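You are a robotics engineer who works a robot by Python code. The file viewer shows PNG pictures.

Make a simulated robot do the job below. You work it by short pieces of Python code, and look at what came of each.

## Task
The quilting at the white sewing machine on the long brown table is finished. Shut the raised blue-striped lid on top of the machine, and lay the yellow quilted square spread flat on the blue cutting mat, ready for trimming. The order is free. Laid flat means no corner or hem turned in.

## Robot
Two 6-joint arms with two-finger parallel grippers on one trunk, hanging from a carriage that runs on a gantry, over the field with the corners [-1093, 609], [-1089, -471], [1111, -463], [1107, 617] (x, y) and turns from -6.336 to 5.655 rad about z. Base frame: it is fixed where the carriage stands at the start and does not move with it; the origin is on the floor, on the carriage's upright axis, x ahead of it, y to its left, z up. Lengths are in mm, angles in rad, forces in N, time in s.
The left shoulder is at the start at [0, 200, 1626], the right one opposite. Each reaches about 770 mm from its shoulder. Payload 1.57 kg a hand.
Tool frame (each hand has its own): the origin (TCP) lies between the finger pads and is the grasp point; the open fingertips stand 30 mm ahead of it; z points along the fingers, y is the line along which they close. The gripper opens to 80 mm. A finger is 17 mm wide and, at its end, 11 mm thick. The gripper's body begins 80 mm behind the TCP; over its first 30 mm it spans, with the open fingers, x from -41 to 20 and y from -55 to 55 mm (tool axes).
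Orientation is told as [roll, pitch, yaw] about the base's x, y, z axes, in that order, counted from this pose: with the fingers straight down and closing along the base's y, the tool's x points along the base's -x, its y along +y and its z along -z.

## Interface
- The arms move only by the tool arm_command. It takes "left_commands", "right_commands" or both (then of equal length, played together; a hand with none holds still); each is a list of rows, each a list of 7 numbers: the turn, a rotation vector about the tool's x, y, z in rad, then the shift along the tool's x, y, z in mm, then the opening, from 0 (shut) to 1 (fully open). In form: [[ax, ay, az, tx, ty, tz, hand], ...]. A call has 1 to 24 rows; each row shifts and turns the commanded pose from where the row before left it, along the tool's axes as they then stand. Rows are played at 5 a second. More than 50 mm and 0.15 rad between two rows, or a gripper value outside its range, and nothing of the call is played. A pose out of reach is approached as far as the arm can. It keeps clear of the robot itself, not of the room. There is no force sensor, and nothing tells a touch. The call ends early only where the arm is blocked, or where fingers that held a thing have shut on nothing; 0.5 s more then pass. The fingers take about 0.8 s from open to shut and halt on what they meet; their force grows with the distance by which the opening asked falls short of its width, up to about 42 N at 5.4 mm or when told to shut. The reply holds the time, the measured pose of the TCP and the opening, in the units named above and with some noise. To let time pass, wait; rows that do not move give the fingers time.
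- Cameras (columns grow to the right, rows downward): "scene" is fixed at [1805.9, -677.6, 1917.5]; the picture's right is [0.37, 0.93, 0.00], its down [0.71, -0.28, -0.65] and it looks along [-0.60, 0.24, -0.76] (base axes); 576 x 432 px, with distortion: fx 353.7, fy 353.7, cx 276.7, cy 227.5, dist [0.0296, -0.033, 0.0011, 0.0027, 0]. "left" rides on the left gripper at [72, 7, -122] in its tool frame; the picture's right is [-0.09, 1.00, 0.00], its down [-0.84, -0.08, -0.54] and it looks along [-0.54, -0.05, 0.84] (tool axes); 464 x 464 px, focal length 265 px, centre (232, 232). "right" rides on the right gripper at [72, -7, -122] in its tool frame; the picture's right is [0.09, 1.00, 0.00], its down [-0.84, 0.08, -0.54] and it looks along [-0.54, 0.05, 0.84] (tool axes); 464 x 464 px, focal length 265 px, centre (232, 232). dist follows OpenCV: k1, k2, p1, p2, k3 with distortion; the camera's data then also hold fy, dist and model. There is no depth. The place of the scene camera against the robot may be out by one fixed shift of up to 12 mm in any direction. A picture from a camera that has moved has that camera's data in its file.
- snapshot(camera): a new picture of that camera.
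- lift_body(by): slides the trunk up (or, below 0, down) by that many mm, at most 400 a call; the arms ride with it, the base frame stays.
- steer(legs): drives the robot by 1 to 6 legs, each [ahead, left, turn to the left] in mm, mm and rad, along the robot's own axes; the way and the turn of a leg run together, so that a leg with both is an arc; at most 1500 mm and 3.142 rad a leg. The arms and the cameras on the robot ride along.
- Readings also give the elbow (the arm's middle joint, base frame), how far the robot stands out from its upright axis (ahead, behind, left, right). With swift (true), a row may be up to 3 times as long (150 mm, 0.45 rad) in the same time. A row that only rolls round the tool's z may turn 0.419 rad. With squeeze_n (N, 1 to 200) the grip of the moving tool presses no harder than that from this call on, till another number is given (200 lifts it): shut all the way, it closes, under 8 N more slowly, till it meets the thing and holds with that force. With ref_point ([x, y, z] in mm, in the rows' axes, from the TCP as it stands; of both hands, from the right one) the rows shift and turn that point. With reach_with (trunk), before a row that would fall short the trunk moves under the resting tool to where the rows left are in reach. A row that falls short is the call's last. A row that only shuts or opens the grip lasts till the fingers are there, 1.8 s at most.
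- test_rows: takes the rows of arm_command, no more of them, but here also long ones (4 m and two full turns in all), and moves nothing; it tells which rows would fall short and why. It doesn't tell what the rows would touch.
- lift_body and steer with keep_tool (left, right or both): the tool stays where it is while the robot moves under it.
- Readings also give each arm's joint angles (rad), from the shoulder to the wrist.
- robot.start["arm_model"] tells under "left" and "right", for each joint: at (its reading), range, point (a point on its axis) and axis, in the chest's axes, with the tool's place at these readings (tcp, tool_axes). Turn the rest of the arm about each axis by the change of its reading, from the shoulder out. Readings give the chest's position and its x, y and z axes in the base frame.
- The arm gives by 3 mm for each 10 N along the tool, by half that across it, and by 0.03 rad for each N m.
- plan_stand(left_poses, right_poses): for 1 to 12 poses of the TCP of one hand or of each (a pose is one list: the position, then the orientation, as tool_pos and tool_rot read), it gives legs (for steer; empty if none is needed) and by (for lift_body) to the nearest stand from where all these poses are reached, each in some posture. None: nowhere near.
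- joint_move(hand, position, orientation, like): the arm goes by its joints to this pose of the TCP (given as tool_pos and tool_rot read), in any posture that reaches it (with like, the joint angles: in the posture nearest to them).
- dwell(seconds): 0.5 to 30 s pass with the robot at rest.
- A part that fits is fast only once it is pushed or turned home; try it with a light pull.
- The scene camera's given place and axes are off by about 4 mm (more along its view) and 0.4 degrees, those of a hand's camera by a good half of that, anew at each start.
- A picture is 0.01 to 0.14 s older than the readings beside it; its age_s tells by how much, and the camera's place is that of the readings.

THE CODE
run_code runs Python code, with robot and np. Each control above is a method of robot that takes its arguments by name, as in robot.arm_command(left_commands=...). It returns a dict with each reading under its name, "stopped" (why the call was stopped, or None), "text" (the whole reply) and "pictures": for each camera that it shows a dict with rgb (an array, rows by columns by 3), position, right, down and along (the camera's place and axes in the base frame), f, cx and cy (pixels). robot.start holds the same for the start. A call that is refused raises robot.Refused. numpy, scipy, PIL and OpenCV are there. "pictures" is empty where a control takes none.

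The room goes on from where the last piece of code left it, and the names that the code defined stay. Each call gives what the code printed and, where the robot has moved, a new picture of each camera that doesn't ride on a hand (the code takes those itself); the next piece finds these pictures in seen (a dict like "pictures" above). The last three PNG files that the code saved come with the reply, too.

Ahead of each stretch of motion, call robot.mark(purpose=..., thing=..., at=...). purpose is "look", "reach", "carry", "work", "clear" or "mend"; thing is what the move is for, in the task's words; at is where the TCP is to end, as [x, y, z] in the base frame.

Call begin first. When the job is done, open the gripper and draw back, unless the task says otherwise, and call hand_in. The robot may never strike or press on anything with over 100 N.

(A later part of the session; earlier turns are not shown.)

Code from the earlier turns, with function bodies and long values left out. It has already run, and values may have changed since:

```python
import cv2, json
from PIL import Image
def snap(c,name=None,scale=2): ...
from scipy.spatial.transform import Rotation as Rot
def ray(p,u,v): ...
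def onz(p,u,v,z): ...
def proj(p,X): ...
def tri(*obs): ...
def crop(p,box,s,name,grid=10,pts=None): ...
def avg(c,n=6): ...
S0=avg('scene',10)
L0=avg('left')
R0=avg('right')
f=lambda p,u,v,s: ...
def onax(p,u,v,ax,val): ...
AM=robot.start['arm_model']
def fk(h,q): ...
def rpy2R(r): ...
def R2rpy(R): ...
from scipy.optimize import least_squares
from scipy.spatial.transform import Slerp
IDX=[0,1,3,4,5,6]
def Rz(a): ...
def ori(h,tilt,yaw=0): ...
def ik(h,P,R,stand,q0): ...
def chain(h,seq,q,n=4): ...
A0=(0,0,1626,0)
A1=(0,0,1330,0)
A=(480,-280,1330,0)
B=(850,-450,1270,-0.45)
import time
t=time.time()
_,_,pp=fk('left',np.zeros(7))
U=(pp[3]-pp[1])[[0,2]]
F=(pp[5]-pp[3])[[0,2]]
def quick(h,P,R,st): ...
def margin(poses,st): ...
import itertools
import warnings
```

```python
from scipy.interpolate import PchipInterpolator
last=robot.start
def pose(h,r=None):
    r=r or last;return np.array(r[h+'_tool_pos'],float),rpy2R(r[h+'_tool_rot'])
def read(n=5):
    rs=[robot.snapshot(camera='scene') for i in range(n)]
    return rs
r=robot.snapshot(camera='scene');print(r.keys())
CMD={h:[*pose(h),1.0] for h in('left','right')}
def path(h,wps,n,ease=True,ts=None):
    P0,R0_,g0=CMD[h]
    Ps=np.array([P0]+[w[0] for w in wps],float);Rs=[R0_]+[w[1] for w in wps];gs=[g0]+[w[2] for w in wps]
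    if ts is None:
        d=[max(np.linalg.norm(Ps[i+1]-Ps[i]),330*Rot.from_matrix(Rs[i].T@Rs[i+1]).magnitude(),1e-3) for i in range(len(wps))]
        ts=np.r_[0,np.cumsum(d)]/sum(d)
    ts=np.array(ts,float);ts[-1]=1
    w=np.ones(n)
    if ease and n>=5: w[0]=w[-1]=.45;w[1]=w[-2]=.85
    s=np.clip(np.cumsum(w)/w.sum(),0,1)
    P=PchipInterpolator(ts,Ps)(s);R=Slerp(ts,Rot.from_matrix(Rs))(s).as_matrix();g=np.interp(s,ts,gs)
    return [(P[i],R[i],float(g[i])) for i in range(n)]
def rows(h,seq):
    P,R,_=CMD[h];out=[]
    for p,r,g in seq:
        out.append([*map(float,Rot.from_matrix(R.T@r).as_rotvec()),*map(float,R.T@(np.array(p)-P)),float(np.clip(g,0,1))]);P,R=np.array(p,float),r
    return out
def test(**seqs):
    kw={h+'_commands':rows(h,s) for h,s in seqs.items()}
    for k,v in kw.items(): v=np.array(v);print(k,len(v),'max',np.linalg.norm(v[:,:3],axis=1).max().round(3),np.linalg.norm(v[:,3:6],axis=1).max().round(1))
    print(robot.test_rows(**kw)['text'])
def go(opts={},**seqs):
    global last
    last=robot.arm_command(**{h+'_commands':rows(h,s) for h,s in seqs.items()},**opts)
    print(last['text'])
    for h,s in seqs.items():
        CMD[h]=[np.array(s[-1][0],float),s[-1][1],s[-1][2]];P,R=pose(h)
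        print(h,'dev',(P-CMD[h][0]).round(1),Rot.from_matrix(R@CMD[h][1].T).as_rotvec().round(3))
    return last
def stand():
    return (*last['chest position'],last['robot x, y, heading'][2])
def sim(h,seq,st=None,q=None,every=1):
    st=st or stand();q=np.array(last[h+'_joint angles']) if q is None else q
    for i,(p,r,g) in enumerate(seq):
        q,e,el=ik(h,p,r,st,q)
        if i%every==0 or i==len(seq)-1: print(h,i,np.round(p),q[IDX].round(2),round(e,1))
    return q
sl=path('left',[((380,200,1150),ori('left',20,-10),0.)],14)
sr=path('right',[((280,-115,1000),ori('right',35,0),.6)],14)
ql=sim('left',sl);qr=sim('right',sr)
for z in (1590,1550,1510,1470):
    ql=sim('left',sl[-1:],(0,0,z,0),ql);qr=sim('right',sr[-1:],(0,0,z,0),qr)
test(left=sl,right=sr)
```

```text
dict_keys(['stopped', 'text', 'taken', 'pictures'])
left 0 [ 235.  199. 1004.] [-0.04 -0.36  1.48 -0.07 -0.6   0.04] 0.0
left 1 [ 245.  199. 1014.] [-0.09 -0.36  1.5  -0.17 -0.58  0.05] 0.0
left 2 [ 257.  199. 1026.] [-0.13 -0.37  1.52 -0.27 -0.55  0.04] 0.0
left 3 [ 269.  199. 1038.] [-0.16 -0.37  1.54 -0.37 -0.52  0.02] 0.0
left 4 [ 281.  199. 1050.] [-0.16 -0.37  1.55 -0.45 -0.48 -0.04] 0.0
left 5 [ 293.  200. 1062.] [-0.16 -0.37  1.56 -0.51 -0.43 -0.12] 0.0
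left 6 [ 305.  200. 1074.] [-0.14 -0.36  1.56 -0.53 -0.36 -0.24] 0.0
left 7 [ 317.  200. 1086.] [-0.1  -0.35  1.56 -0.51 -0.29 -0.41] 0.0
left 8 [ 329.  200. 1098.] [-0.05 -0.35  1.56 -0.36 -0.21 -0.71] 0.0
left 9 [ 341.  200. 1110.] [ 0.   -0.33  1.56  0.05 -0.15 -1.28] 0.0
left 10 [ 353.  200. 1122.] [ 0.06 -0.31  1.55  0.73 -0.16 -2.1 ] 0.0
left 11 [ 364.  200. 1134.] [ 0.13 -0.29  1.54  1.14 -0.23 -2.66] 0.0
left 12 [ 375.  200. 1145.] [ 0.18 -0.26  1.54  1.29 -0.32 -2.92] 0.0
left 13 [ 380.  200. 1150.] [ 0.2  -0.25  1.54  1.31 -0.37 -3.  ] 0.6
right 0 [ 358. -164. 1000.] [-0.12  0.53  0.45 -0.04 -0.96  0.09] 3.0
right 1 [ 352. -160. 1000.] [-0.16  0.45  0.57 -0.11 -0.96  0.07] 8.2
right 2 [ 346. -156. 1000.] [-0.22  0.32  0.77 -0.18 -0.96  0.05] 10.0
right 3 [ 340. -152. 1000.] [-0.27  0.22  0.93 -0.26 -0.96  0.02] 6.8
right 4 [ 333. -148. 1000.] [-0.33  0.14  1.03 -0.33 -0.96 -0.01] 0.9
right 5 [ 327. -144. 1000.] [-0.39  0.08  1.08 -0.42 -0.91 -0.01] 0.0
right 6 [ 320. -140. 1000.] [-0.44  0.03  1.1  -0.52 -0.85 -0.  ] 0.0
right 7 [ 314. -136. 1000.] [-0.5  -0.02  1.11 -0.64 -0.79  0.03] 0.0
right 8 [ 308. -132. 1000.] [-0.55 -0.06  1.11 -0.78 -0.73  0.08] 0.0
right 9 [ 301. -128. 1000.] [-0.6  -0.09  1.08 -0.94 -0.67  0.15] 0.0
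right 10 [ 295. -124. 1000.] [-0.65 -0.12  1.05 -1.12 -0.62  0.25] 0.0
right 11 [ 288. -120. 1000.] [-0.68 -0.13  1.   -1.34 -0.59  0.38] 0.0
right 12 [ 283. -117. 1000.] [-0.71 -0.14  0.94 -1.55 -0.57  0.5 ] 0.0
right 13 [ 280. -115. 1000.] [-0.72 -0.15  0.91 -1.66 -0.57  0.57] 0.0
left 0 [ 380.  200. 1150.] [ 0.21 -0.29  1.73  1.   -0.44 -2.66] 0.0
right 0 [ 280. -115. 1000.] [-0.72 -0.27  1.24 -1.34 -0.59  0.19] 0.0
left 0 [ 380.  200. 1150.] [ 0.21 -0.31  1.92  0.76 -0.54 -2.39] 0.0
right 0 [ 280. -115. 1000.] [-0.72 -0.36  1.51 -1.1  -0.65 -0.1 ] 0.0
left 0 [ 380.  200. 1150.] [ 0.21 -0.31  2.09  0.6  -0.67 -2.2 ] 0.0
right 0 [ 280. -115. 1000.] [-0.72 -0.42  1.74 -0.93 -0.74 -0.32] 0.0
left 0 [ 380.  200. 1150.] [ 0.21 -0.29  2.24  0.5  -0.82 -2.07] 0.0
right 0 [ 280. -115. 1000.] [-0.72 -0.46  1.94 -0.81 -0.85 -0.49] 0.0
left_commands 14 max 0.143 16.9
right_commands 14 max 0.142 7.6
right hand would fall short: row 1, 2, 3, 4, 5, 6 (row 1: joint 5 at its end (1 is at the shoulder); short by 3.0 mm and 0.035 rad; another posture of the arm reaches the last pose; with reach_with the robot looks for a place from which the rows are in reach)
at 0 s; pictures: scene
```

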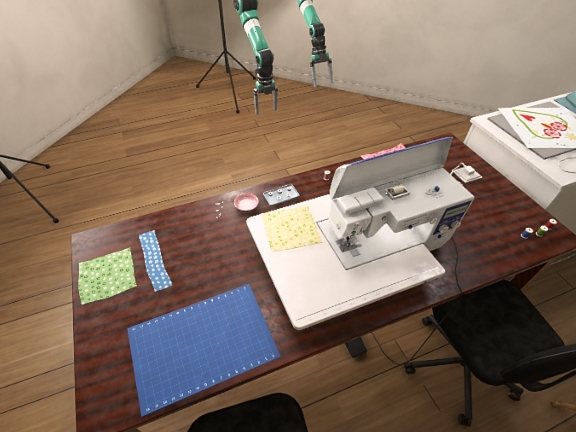

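```python
def ori2(h,tilt,yaw,fr):
    return ori(h,tilt,yaw)@Rz((1-fr)*np.pi/2*(-1 if h=='left' else 1))
print(ori2('right',90,0,0).round(2),ori2('left',90,0,0).round(2))
sl=path('left',[((410,200,1150),ori('left',24,-4),0.)],14)
sr=path('right',[((358,-158,1000),ori2('right',68,0,.2),.85),((290,-120,1000),ori('right',35,0),.6)],14)
ql=sim('left',sl,every=2);qr=sim('right',sr,every=2)
for z in (1550,1480):
    ql=sim('left',sl[-1:],(0,0,z,0),ql);qr=sim('right',sr[-1:],(0,0,z,0),qr)
test(left=sl,right=sr)
```

```text
[[-1. -0.  0.]
 [-0.  1.  0.]
 [-0. -0. -1.]] [[-1.  0.  0.]
 [ 0.  1.  0.]
 [-0.  0. -1.]]
left 0 [ 236.  199. 1004.] [-0.04 -0.35  1.48 -0.07 -0.6   0.04] 0.0
left 2 [ 263.  199. 1026.] [-0.13 -0.34  1.52 -0.26 -0.6   0.04] 0.0
left 4 [ 291.  199. 1050.] [-0.17 -0.32  1.55 -0.41 -0.56 -0.06] 0.0
left 6 [ 320.  200. 1074.] [-0.16 -0.3   1.56 -0.5  -0.49 -0.24] 0.0
left 8 [ 348.  200. 1098.] [-0.12 -0.27  1.56 -0.48 -0.38 -0.54] 0.0
left 10 [ 377.  200. 1122.] [-0.04 -0.23  1.55 -0.23 -0.27 -1.08] 0.0
left 12 [ 404.  200. 1145.] [ 0.04 -0.18  1.54  0.37 -0.24 -1.92] 0.0
left 13 [ 410.  200. 1150.] [ 0.07 -0.17  1.53  0.53 -0.25 -2.14] 0.0
right 0 [ 361. -165. 1000.] [-0.1   0.5   0.51 -0.02 -0.96  0.07] 3.4
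right 2 [ 359. -161. 1000.] [-0.13  0.22  0.95 -0.06 -0.92 -0.05] 0.0
right 4 [ 356. -155. 1000.] [-0.19  0.1   1.06 -0.17 -0.74 -0.14] 0.0
right 6 [ 348. -149. 1000.] [-0.29  0.03  1.08 -0.4  -0.63 -0.13] 0.0
right 8 [ 334. -141. 1000.] [-0.39 -0.04  1.06 -0.73 -0.52 -0.01] 0.0
right 10 [ 316. -132. 1000.] [-0.5  -0.09  1.01 -1.18 -0.46  0.25] 0.0
right 12 [ 295. -122. 1000.] [-0.61 -0.13  0.92 -1.63 -0.49  0.53] 0.0
right 13 [ 290. -120. 1000.] [-0.64 -0.13  0.9  -1.73 -0.52  0.58] 0.0
left 0 [ 410.  200. 1150.] [ 0.07 -0.21  1.9   0.25 -0.55 -1.84] 0.0
right 0 [ 290. -120. 1000.] [-0.65 -0.34  1.5  -1.08 -0.59 -0.17] 0.0
left 0 [ 410.  200. 1150.] [ 0.07 -0.18  2.18  0.17 -0.85 -1.74] 0.0
right 0 [ 290. -120. 1000.] [-0.65 -0.43  1.88 -0.79 -0.77 -0.54] 0.0
left_commands 14 max 0.136 18.7
right_commands 14 max 0.148 11.7
right hand would fall short: row 1, 2, 3 (row 1: joint 5 at its end (1 is at the shoulder); short by 1.0 mm and 0.052 rad; another posture of the arm reaches the last pose; with reach_with the robot looks for a place from which the rows are in reach)
at 0 s; pictures: scene
```

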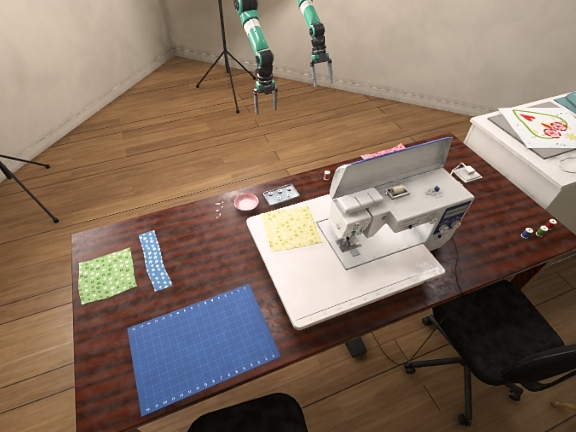

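```python
sr=path('right',[((366,-158,975),ori2('right',68,0,.2),.85),((300,-120,975),ori('right',35,0),.6)],14)
qr=sim('right',sr,every=1)
for z in (1550,1480):
    qr=sim('right',sr[-1:],(0,0,z,0),qr)
test(left=sl,right=sr)
```

```text
right 0 [ 362. -165.  995.] [-0.1   0.5   0.49 -0.02 -0.94  0.07] 0.0
right 1 [ 364. -163.  987.] [-0.12  0.41  0.6  -0.04 -0.87  0.02] 0.0
right 2 [ 366. -161.  979.] [-0.13  0.33  0.67 -0.07 -0.74 -0.04] 0.0
right 3 [ 366. -158.  975.] [-0.14  0.25  0.73 -0.09 -0.62 -0.1 ] 0.0
right 4 [ 365. -155.  975.] [-0.19  0.22  0.76 -0.21 -0.56 -0.09] 0.0
right 5 [ 363. -152.  975.] [-0.23  0.19  0.77 -0.35 -0.51 -0.06] 0.0
right 6 [ 359. -149.  975.] [-0.28  0.16  0.77 -0.53 -0.46  0.01] 0.0
right 7 [ 353. -145.  975.] [-0.32  0.13  0.76 -0.74 -0.41  0.12] 0.0
right 8 [ 346. -141.  975.] [-0.37  0.1   0.74 -1.01 -0.38  0.29] 0.0
right 9 [ 338. -136.  975.] [-0.42  0.08  0.71 -1.32 -0.38  0.49] 0.0
right 10 [ 328. -132.  975.] [-0.47  0.06  0.65 -1.63 -0.4   0.71] 0.0
right 11 [ 317. -127.  975.] [-0.52  0.06  0.58 -1.9  -0.46  0.9 ] 0.0
right 12 [ 306. -122.  975.] [-0.57  0.07  0.48 -2.1  -0.54  1.03] 0.0
right 13 [ 300. -120.  975.] [-0.6   0.09  0.39 -2.2  -0.6   1.09] 0.0
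right 0 [ 300. -120.  975.] [-0.6  -0.27  1.32 -1.23 -0.52 -0.02] 0.0
right 0 [ 300. -120.  975.] [-0.6  -0.38  1.74 -0.84 -0.67 -0.48] 0.0
left_commands 14 max 0.136 18.7
right_commands 14 max 0.148 12.3
every row is in reach
at 0 s; pictures: scene
```

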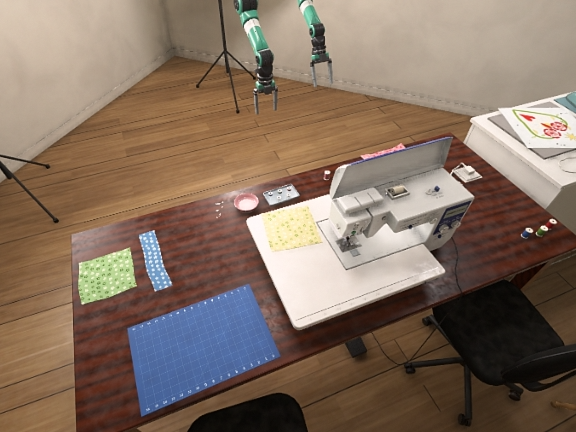

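```python
sr=path('right',[((366,-158,977),ori2('right',68,0,.2),.85),((295,-120,985),ori('right',35,0),.6)],14)
robot.mark(purpose='reach',thing='blue-striped lid',at=[410,200,1150])
go(left=sl,right=sr)
if not last['stopped']:
    last=robot.lift_body(by=-145,keep_tool='both');print(last['text'])
L1=avg('left');R1=avg('right')
crop(L1,(0,0,464,464),2,'l.png',50);crop(R1,(0,0,464,464),2,'r.png',50)
```

```text
t: 3.4
left_tool_pos: [410.1, 200.2, 1150.9]
left_tool_rot: [1.151, 0.0, -1.64]
left_finger_gap: 0.4
left_joint angles: [0.075, -0.175, 0.0, 1.55, 0.532, -0.264, -2.147]
left_elbow: [-20.3, 197.7, 1320.5]
right_tool_pos: [295.0, -120.9, 985.0]
right_tool_rot: [-0.96, -0.002, 1.57]
right_finger_gap: 47.8
right_joint angles: [-0.625, -0.033, 0.0, 0.672, -1.95, -0.545, 0.831]
right_elbow: [17.8, -185.9, 1320.6]
left joints allow a turn about the tool's z of: [0.873, -5.061]
right joints allow a turn about the tool's z of: [2.094, -3.84]
trunk travel left (down, up): [-625.0, 11.0]
robot x, y, heading: [1.2, 0.4, 0.0]
stands out: [441.0, 94.0, 306.0, 288.0]
chest position: [0.1, 1.2, 1626.5]
chest axes: [[1.0, 0.0, 0.0], [0.0, 1.0, 0.0], [0.0, 0.0, 1.0]]
left dev [0.1 0.2 0.9] [0.    0.001 0.001]
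right dev [ 0.  -0.9  0. ] [ 0.002 -0.    -0.001]
t: 6.2
left_tool_pos: [408.3, 199.8, 1151.3]
left_tool_rot: [1.151, 0.0, -1.64]
left_finger_gap: 0.4
left_joint angles: [0.073, -0.188, 0.0, 2.185, 0.175, -0.857, -1.744]
left_elbow: [-23.5, 198.7, 1176.7]
right_tool_pos: [294.8, -120.8, 985.5]
right_tool_rot: [-0.96, -0.002, 1.568]
right_finger_gap: 47.8
right_joint angles: [-0.627, -0.403, 0.0, 1.794, -0.824, -0.714, -0.489]
right_elbow: [-72.5, -249.3, 1188.0]
trunk travel left (down, up): [-480.0, 156.0]
robot x, y, heading: [1.2, 0.4, 0.0]
stands out: [441.0, 138.0, 306.0, 316.0]
chest position: [0.2, -1.2, 1480.8]
chest axes: [[1.0, 0.0, 0.0], [0.0, 1.0, 0.0], [0.0, 0.0, 1.0]]
at 6 s; pictures: scene, l.png, r.png
```

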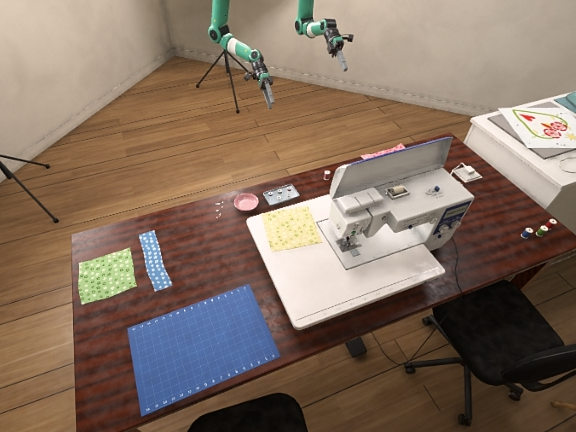

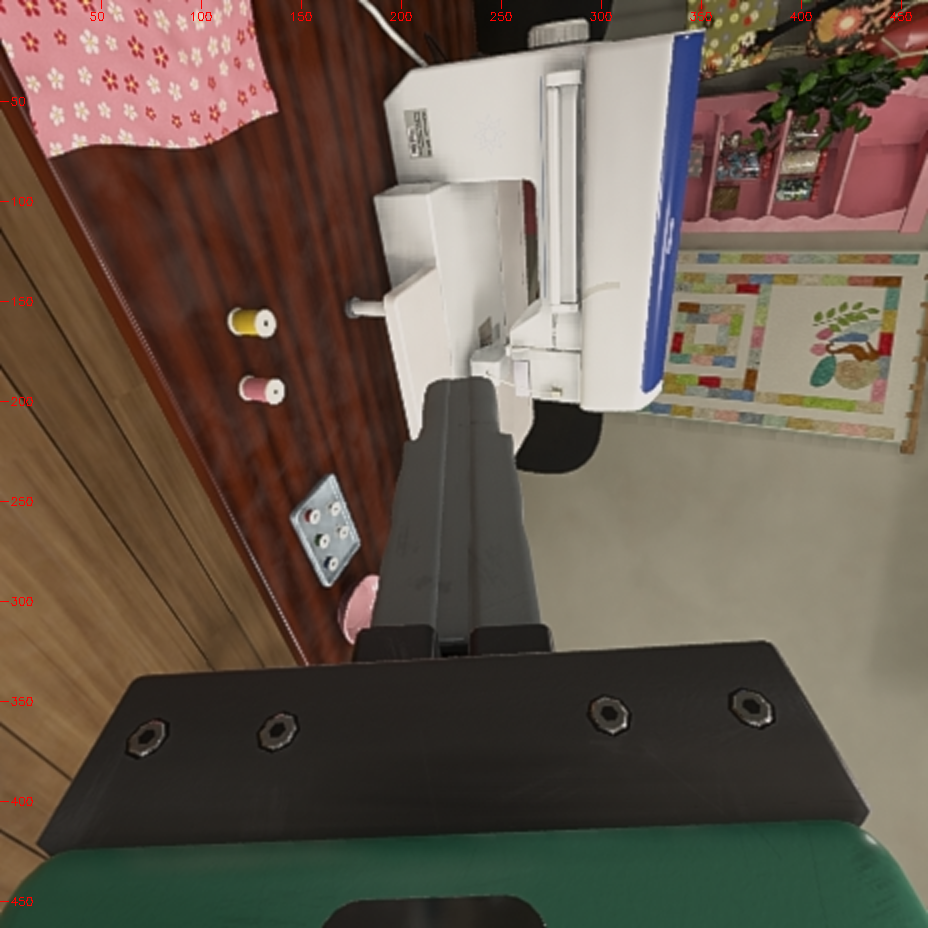

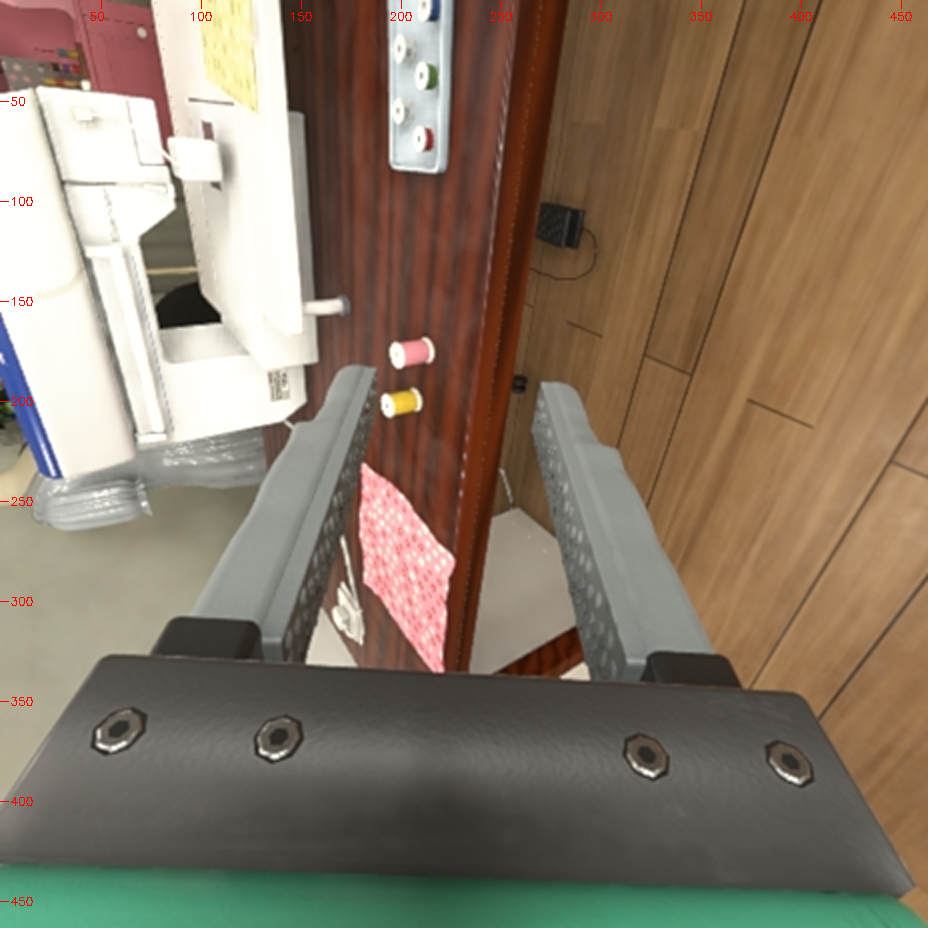

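```python
crop(L1,(230,0,370,220),6,'l.png');crop(R1,(0,30,130,260),6,'r.png')
print('top right',tri((S0,452.3,137),(L1,351,15.5),(R1,21,238)))
print('top right SL',tri((S0,452.3,137),(L1,351,15.5)))
print('stripe left end',tri((S0,350,164),(L1,330,190)))
print('hinge right',tri((S0,443,166.5),(L1,294,21),(R1,67,228)))
print('hinge left',tri((S0,332,199),(L1,290,202),(R1,18,43.5)))
```

```text
top right (array([1047.6,  288.3, 1159.5]), [4.3, 8.5, 5.3])
top right SL (array([1047.7,  288.7, 1156.4]), [6.1, 6.1])
stripe left end (array([1032.5, -108. , 1150.3]), [1.2, 1.2])
hinge right (array([1060.7,  293.4, 1039.2]), [3.0, 8.0, 8.7])
hinge left (array([1059.7, -179.1, 1033.9]), [6.4, 6.2, 6.7])
at 6 s; pictures: l.png, r.png
```

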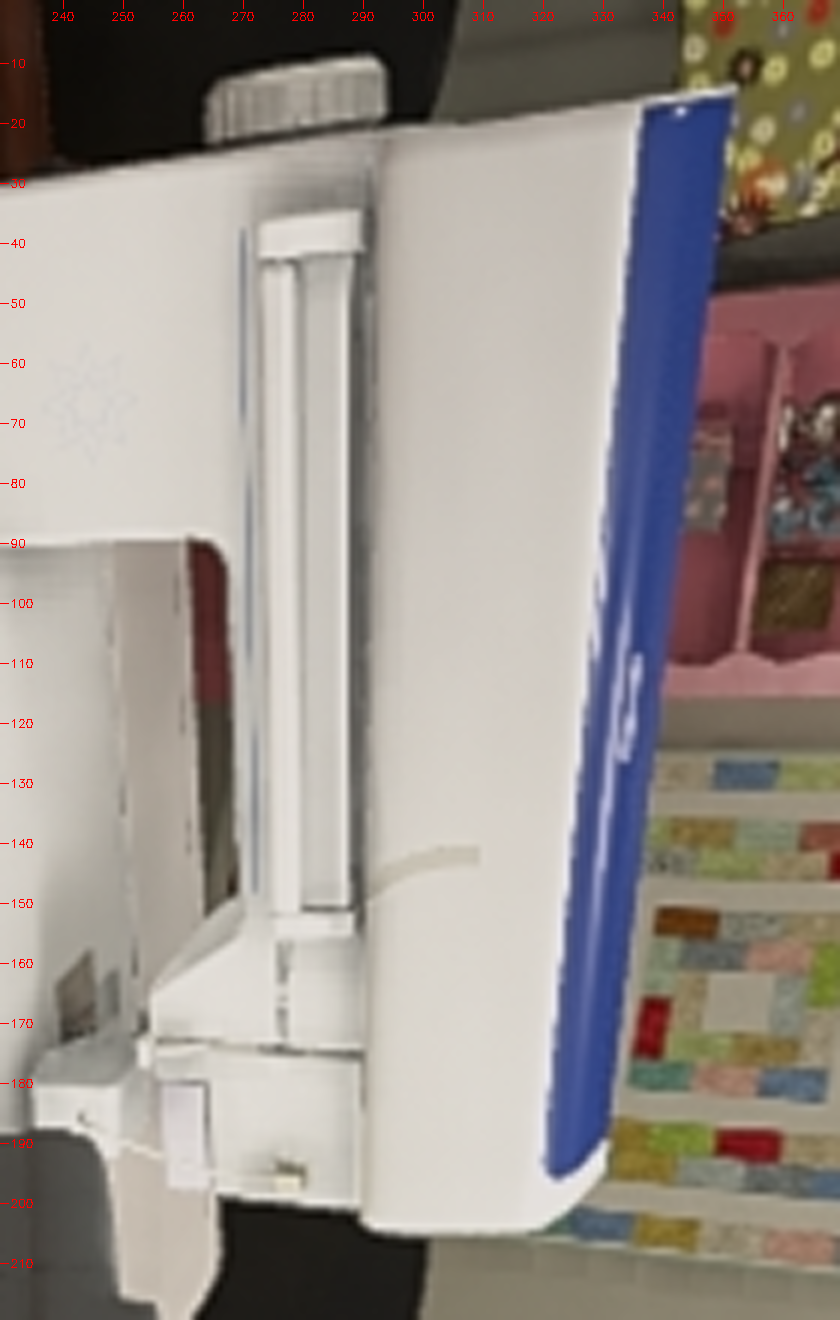

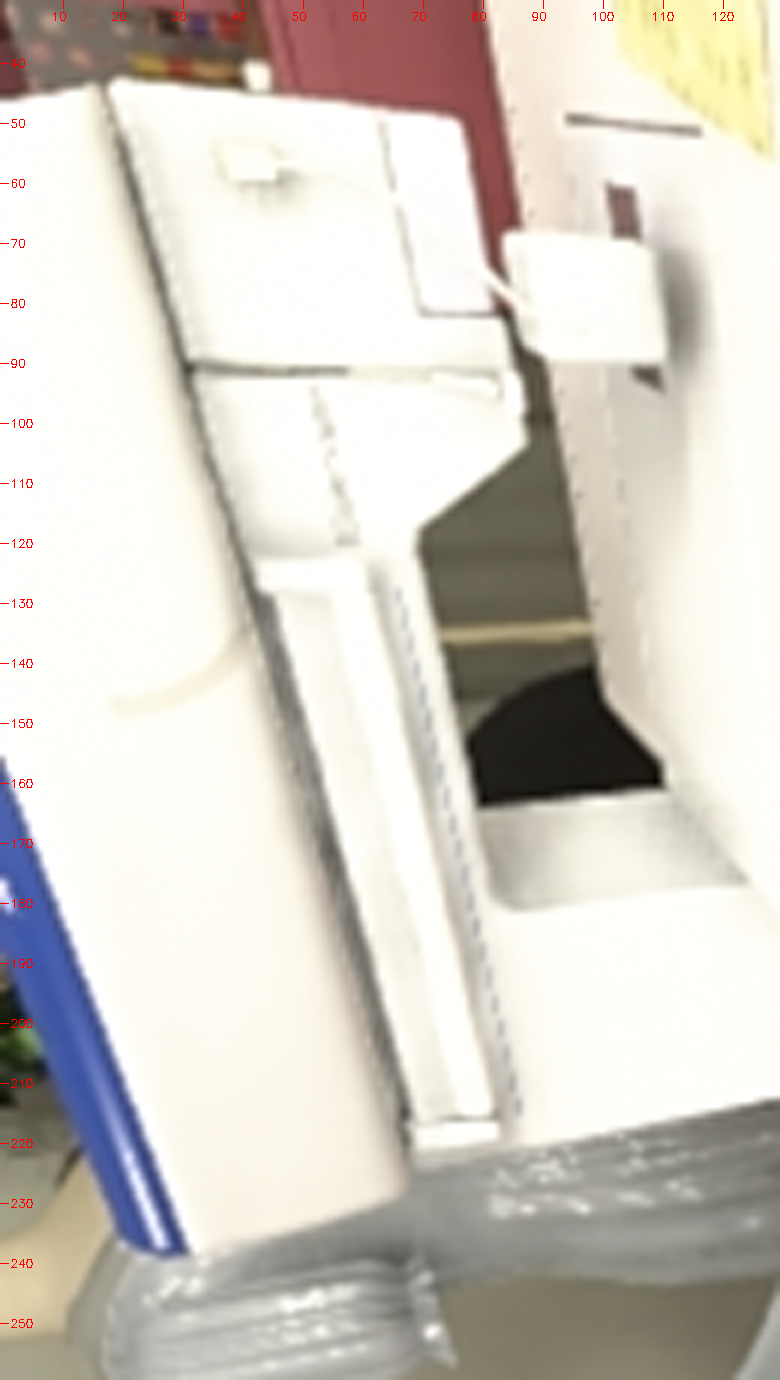

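```python
print('slot end',tri((L1,309,142),(R1,18,147)),'stripe r',tri((L1,336.5,17.5),(R1,31,238.5)))
robot.mark(purpose='reach',thing='blue-striped lid',at=[918,-45,1151])
last=robot.steer(legs=[[510,-245,0]]);print(last['text'])
L2=avg('left');R2=avg('right')
crop(L2,(0,0,464,464),2,'l.png',50);crop(R2,(0,0,464,464),2,'r.png',50)
```

```text
slot end (array([1022.8,   29.5, 1091.8]), [7.2, 7.2]) stripe r (array([1016.2,  282.5, 1133.8]), [7.0, 7.0])
t: 9.7
left_tool_pos: [929.6, -46.7, 1151.4]
left_tool_rot: [1.152, -0.001, -1.644]
left_finger_gap: 0.4
left_joint angles: [0.073, -0.188, 0.0, 2.183, 0.176, -0.855, -1.744]
left_elbow: [499.4, -48.4, 1179.0]
right_tool_pos: [816.6, -365.8, 984.7]
right_tool_rot: [-0.959, -0.002, 1.562]
right_finger_gap: 47.8
right_joint angles: [-0.627, -0.403, 0.0, 1.791, -0.827, -0.712, -0.485]
right_elbow: [449.7, -498.6, 1188.5]
trunk travel left (down, up): [-480.0, 156.0]
robot x, y, heading: [518.9, -247.5, -0.001]
stands out: [441.0, 138.0, 306.0, 316.0]
chest position: [521.7, -245.9, 1482.2]
chest axes: [[1.0, -0.003, 0.0001], [0.003, 1.0, 0.0], [-0.0001, 0.0, 1.0]]
at 10 s; pictures: scene, l.png, r.png
```

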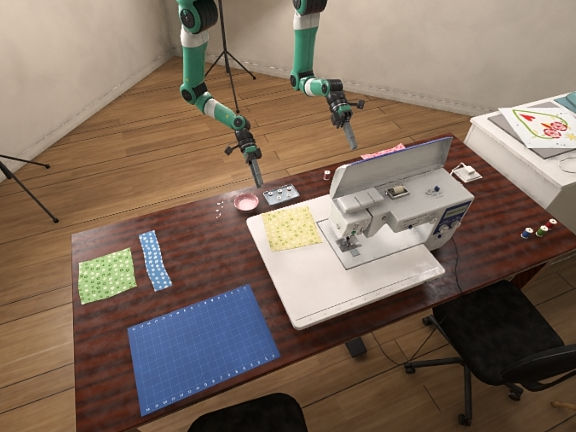

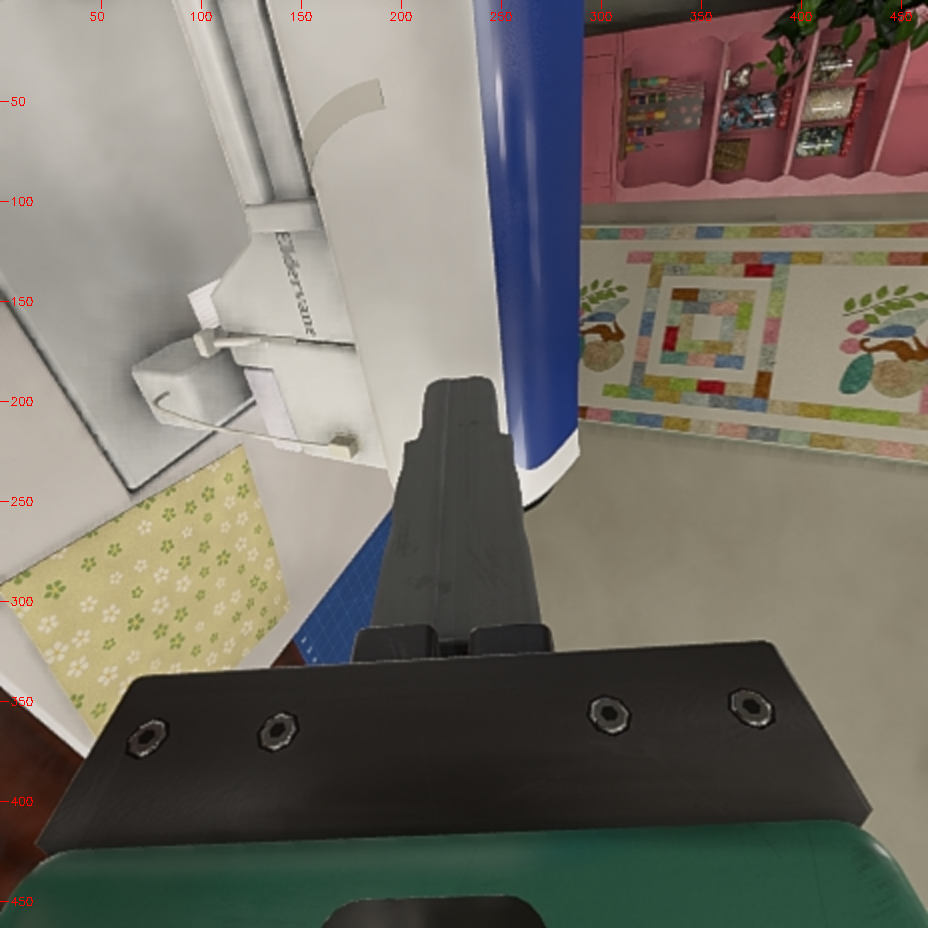

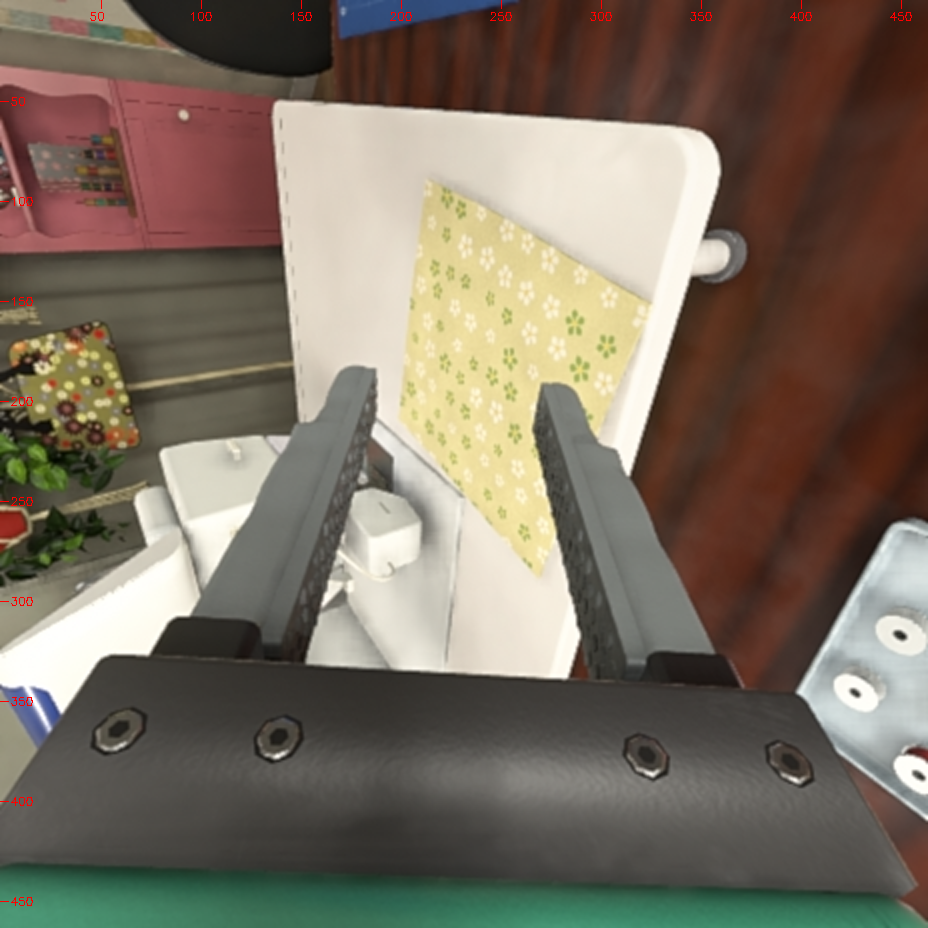

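```python
def rect(p,z,x0,x1,y0,y1,s=3):
    xs=np.arange(x1,x0,-1/s);ys=np.arange(y1,y0,-1/s);X,Y=np.meshgrid(xs,ys,indexing='ij')
    D=np.stack([X,Y,np.full(X.shape,z)],-1)-p['position'];w=D@p['along'];a=D@p['right']/w;b=D@p['down']/w
    if 'dist' in p:
        k1,k2,p1,p2,_=p['dist'];r2=a*a+b*b;k=1+k1*r2+k2*r2*r2
        a,b=a*k+2*p1*a*b+p2*(r2+2*a*a),b*k+p1*(r2+2*b*b)+2*p2*a*b
    u=(a*p['f']+p['cx']).astype(np.float32);v=(b*p['f']+p['cy']).astype(np.float32);u[w<0]=-1
    return cv2.remap(p['rgb'].astype(np.uint8),u,v,cv2.INTER_CUBIC)
Image.fromarray(np.hstack([rect(p,832,820,1120,-460,-130,2) for p in (L2,R2,S0)])).save('a.png')
crop(R2,(0,200,240,400),5,'r.png');crop(L2,(40,20,310,280),5,'l.png')
print('far-left corner',tri((L2,121.5,221.5),(R2,199.5,207.5)))
print('near-left corner',tri((L2,-1,292),(R2,270,287.5)))
print('far-right',tri((L2,144.5,303),(R2,213.5,88.5)))
print('cutout',tri((L2,65.5,245),(R2,232,247)))
print('slot end',tri((L1,309,142),(L2,189.5,46)),tri((R1,18,147),(L2,189.5,46)))
print('stripe end',tri((L1,321,195.5),(L2,262,233.5),(R2,24,344)))
```

```text
far-left corner (array([1095.2, -210.3,  842.4]), [2.5, 2.5])
near-left corner (array([ 898. , -178.4,  841.6]), [0.0, 0.0])
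far-right (array([1066.9, -405.7,  839.8]), [3.3, 3.3])
cutout (array([ 994.6, -184.1,  837.9]), [1.9, 1.9])
slot end (array([1028.3,   29.7, 1084. ]), [0.2, 0.2]) (array([1009.9,   26.8, 1096.7]), [3.4, 3.4])
stripe end (array([1018.4, -123. , 1131.6]), [3.6, 1.7, 1.9])
at 10 s; pictures: a.png, r.png, l.png
```

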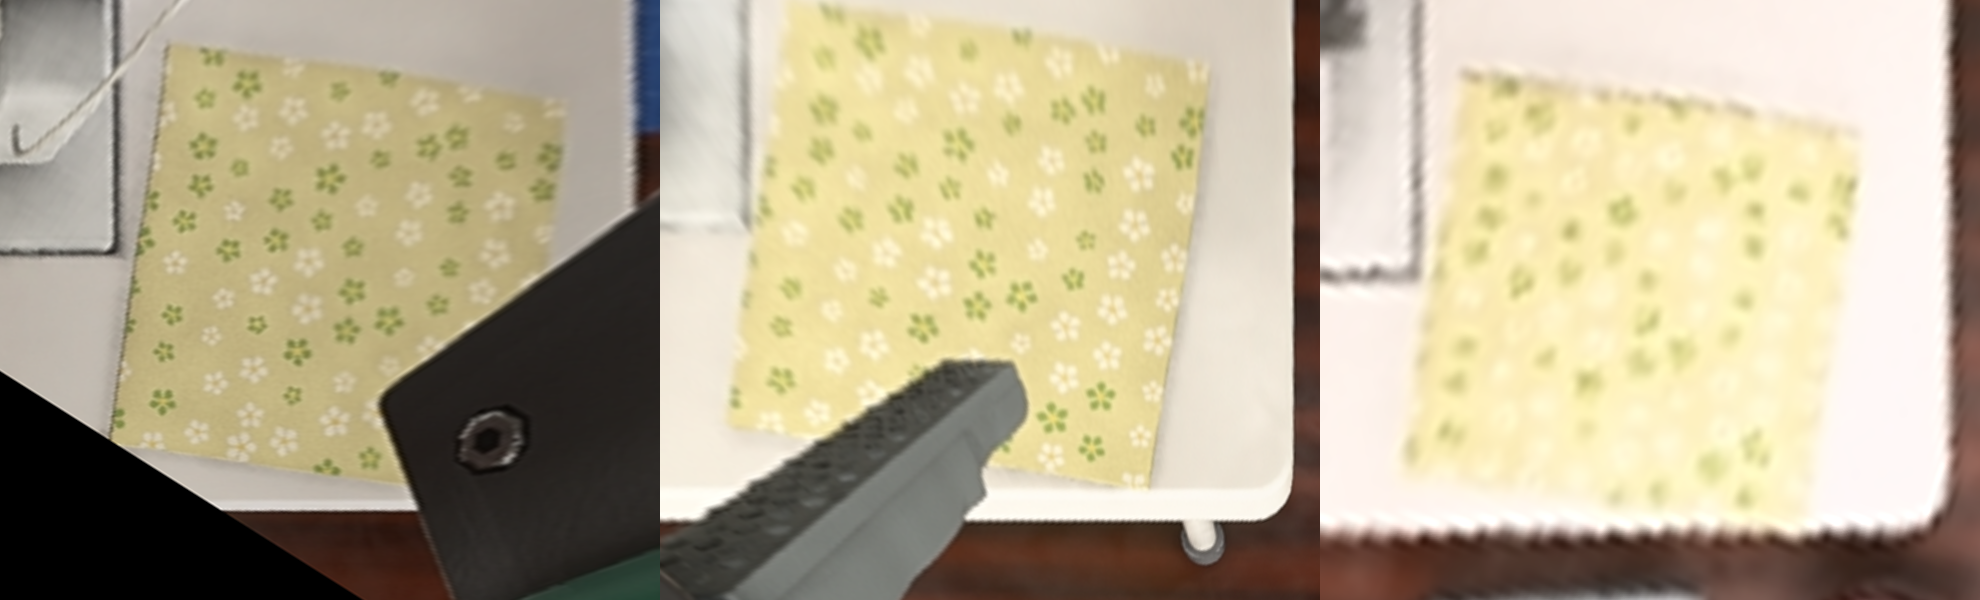

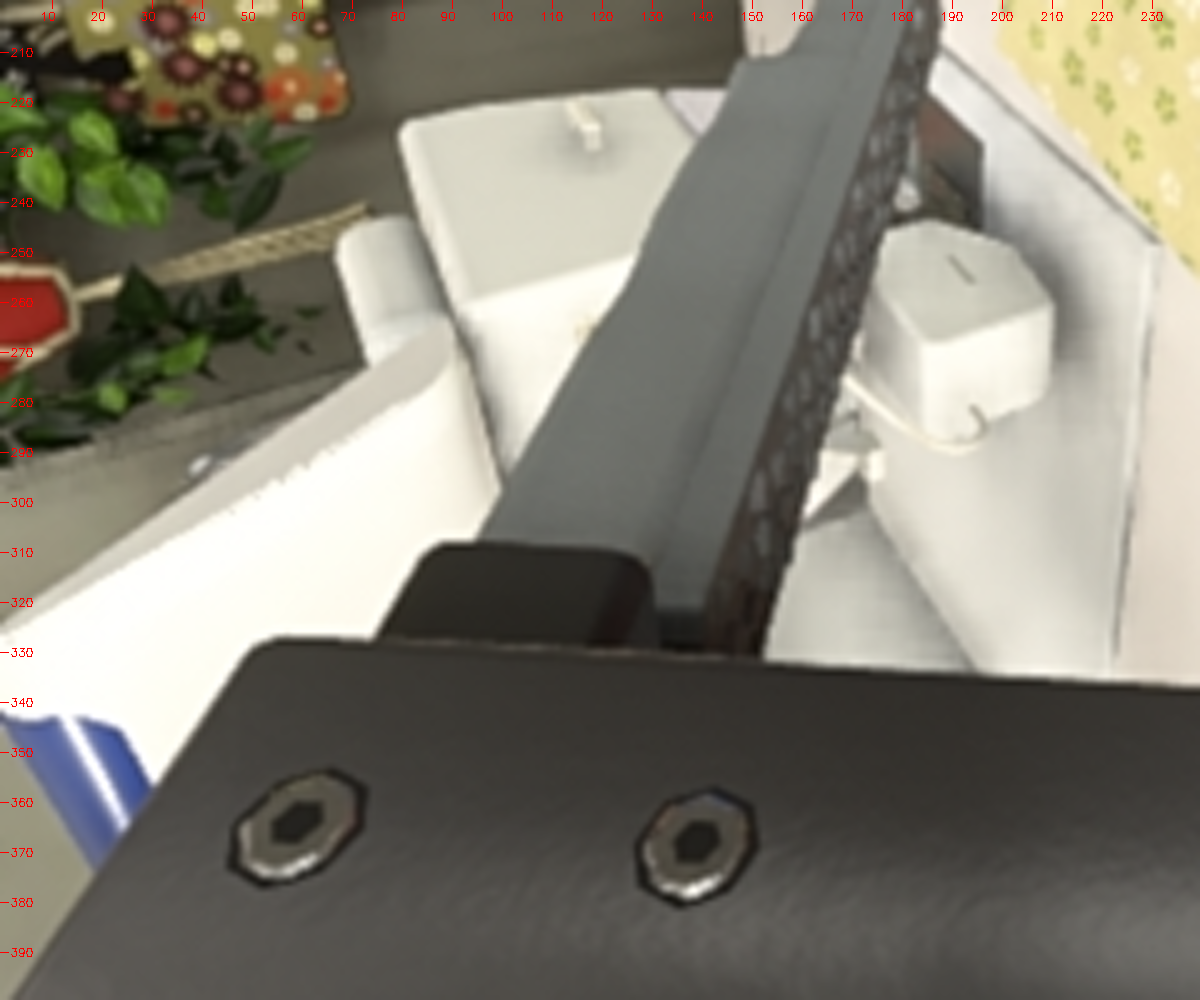

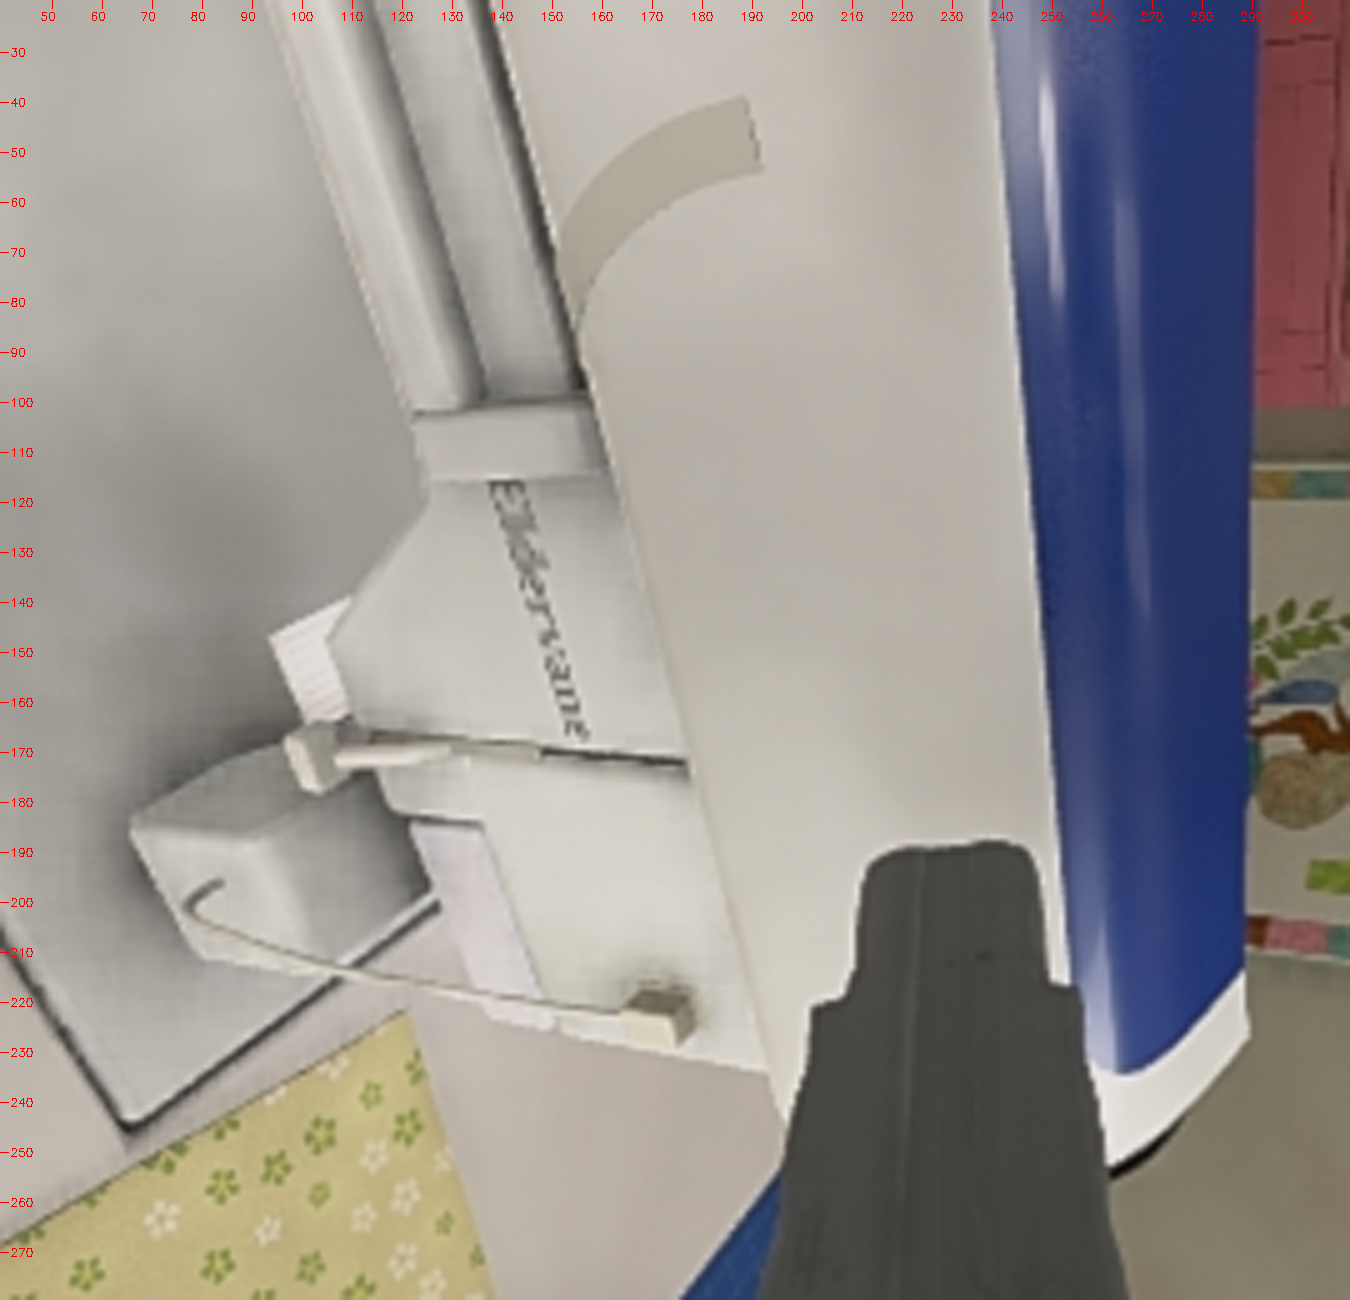

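```python
IM={'S0':S0,'L0':L0,'R0':R0,'L1':L1,'R1':R1,'L2':L2,'R2':R2}
OB={'pinksp':{'S0':(327,171.7),'L0':(171.3,245),'R0':(313.7,316.2),'L1':(137.5,195.5),'R1':(197.5,177)},
'yelsp':{'L0':(200.7,246.3),'L1':(132.7,161.5),'R1':(193,202)},
'red':{'S0':(288.7,188),'R0':(208.3,303.8),'L1':(157,258),'R1':(209.5,69.5),'R2':(459,387)},
'green':{'S0':(279.6,190.2),'R0':(183.7,302.2),'L1':(161.5,270),'R1':(211,38),'R2':(450,317)},
'blue':{'S0':(270.1,192.6),'R0':(159.3,301),'L1':(166,281.5)},
'w1':{'S0':(288.1,194.2),'R0':(197.2,316.8),'L1':(168,254),'R1':(199,55.5),'R2':(427.5,345.7)},
'w2':{'S0':(278.4,197),'R0':(173.7,315.2),'L1':(171.7,265.7),'R1':(199.7,23.7)}}
def sheet(items,name,r=8,s=10):
    tiles=[]
    for lab,p,(u,v) in items:
        M=np.array([[s,0,(r-u)*s],[0,s,(r-v)*s]],float)
        t=cv2.warpAffine(p['rgb'].astype(np.uint8),M,(2*r*s,2*r*s),flags=cv2.INTER_CUBIC);cv2.circle(t,(r*s,r*s),2,(255,0,255),-1);cv2.putText(t,lab,(2,12),0,.4,(0,255,0),1);tiles.append(t)
    while len(tiles)%8: tiles.append(tiles[0]*0)
    Image.fromarray(np.vstack([np.hstack(tiles[i:i+8]) for i in range(0,len(tiles),8)])).save(name)
sheet([(k+' '+c,IM[c],uv) for k,o in OB.items() for c,uv in o.items()],'a.png')
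SC={'L':[(73.7,368.5),(138.7,365.5),(304.2,357.2),(375.7,353.5)],'R':[(59.5,365.3),(138.7,369),(322.7,377.7),(394.7,381.5)]}
sheet([(c,IM[c+'2'],uv) for c in 'LR' for uv in SC[c]],'b.png',14,7)
crop(L0,(135,175,335,235),7,'t1.png');crop(R0,(130,170,330,230),7,'t2.png')
Image.fromarray(np.vstack([np.array(Image.open(n)) for n in('t1.png','t2.png')])).save('c.png')
Image.open('a.png').copy().save('a.png');Image.open('b.png').copy().save('b.png')
```

```text
at 10 s; pictures: c.png, a.png, b.png
```

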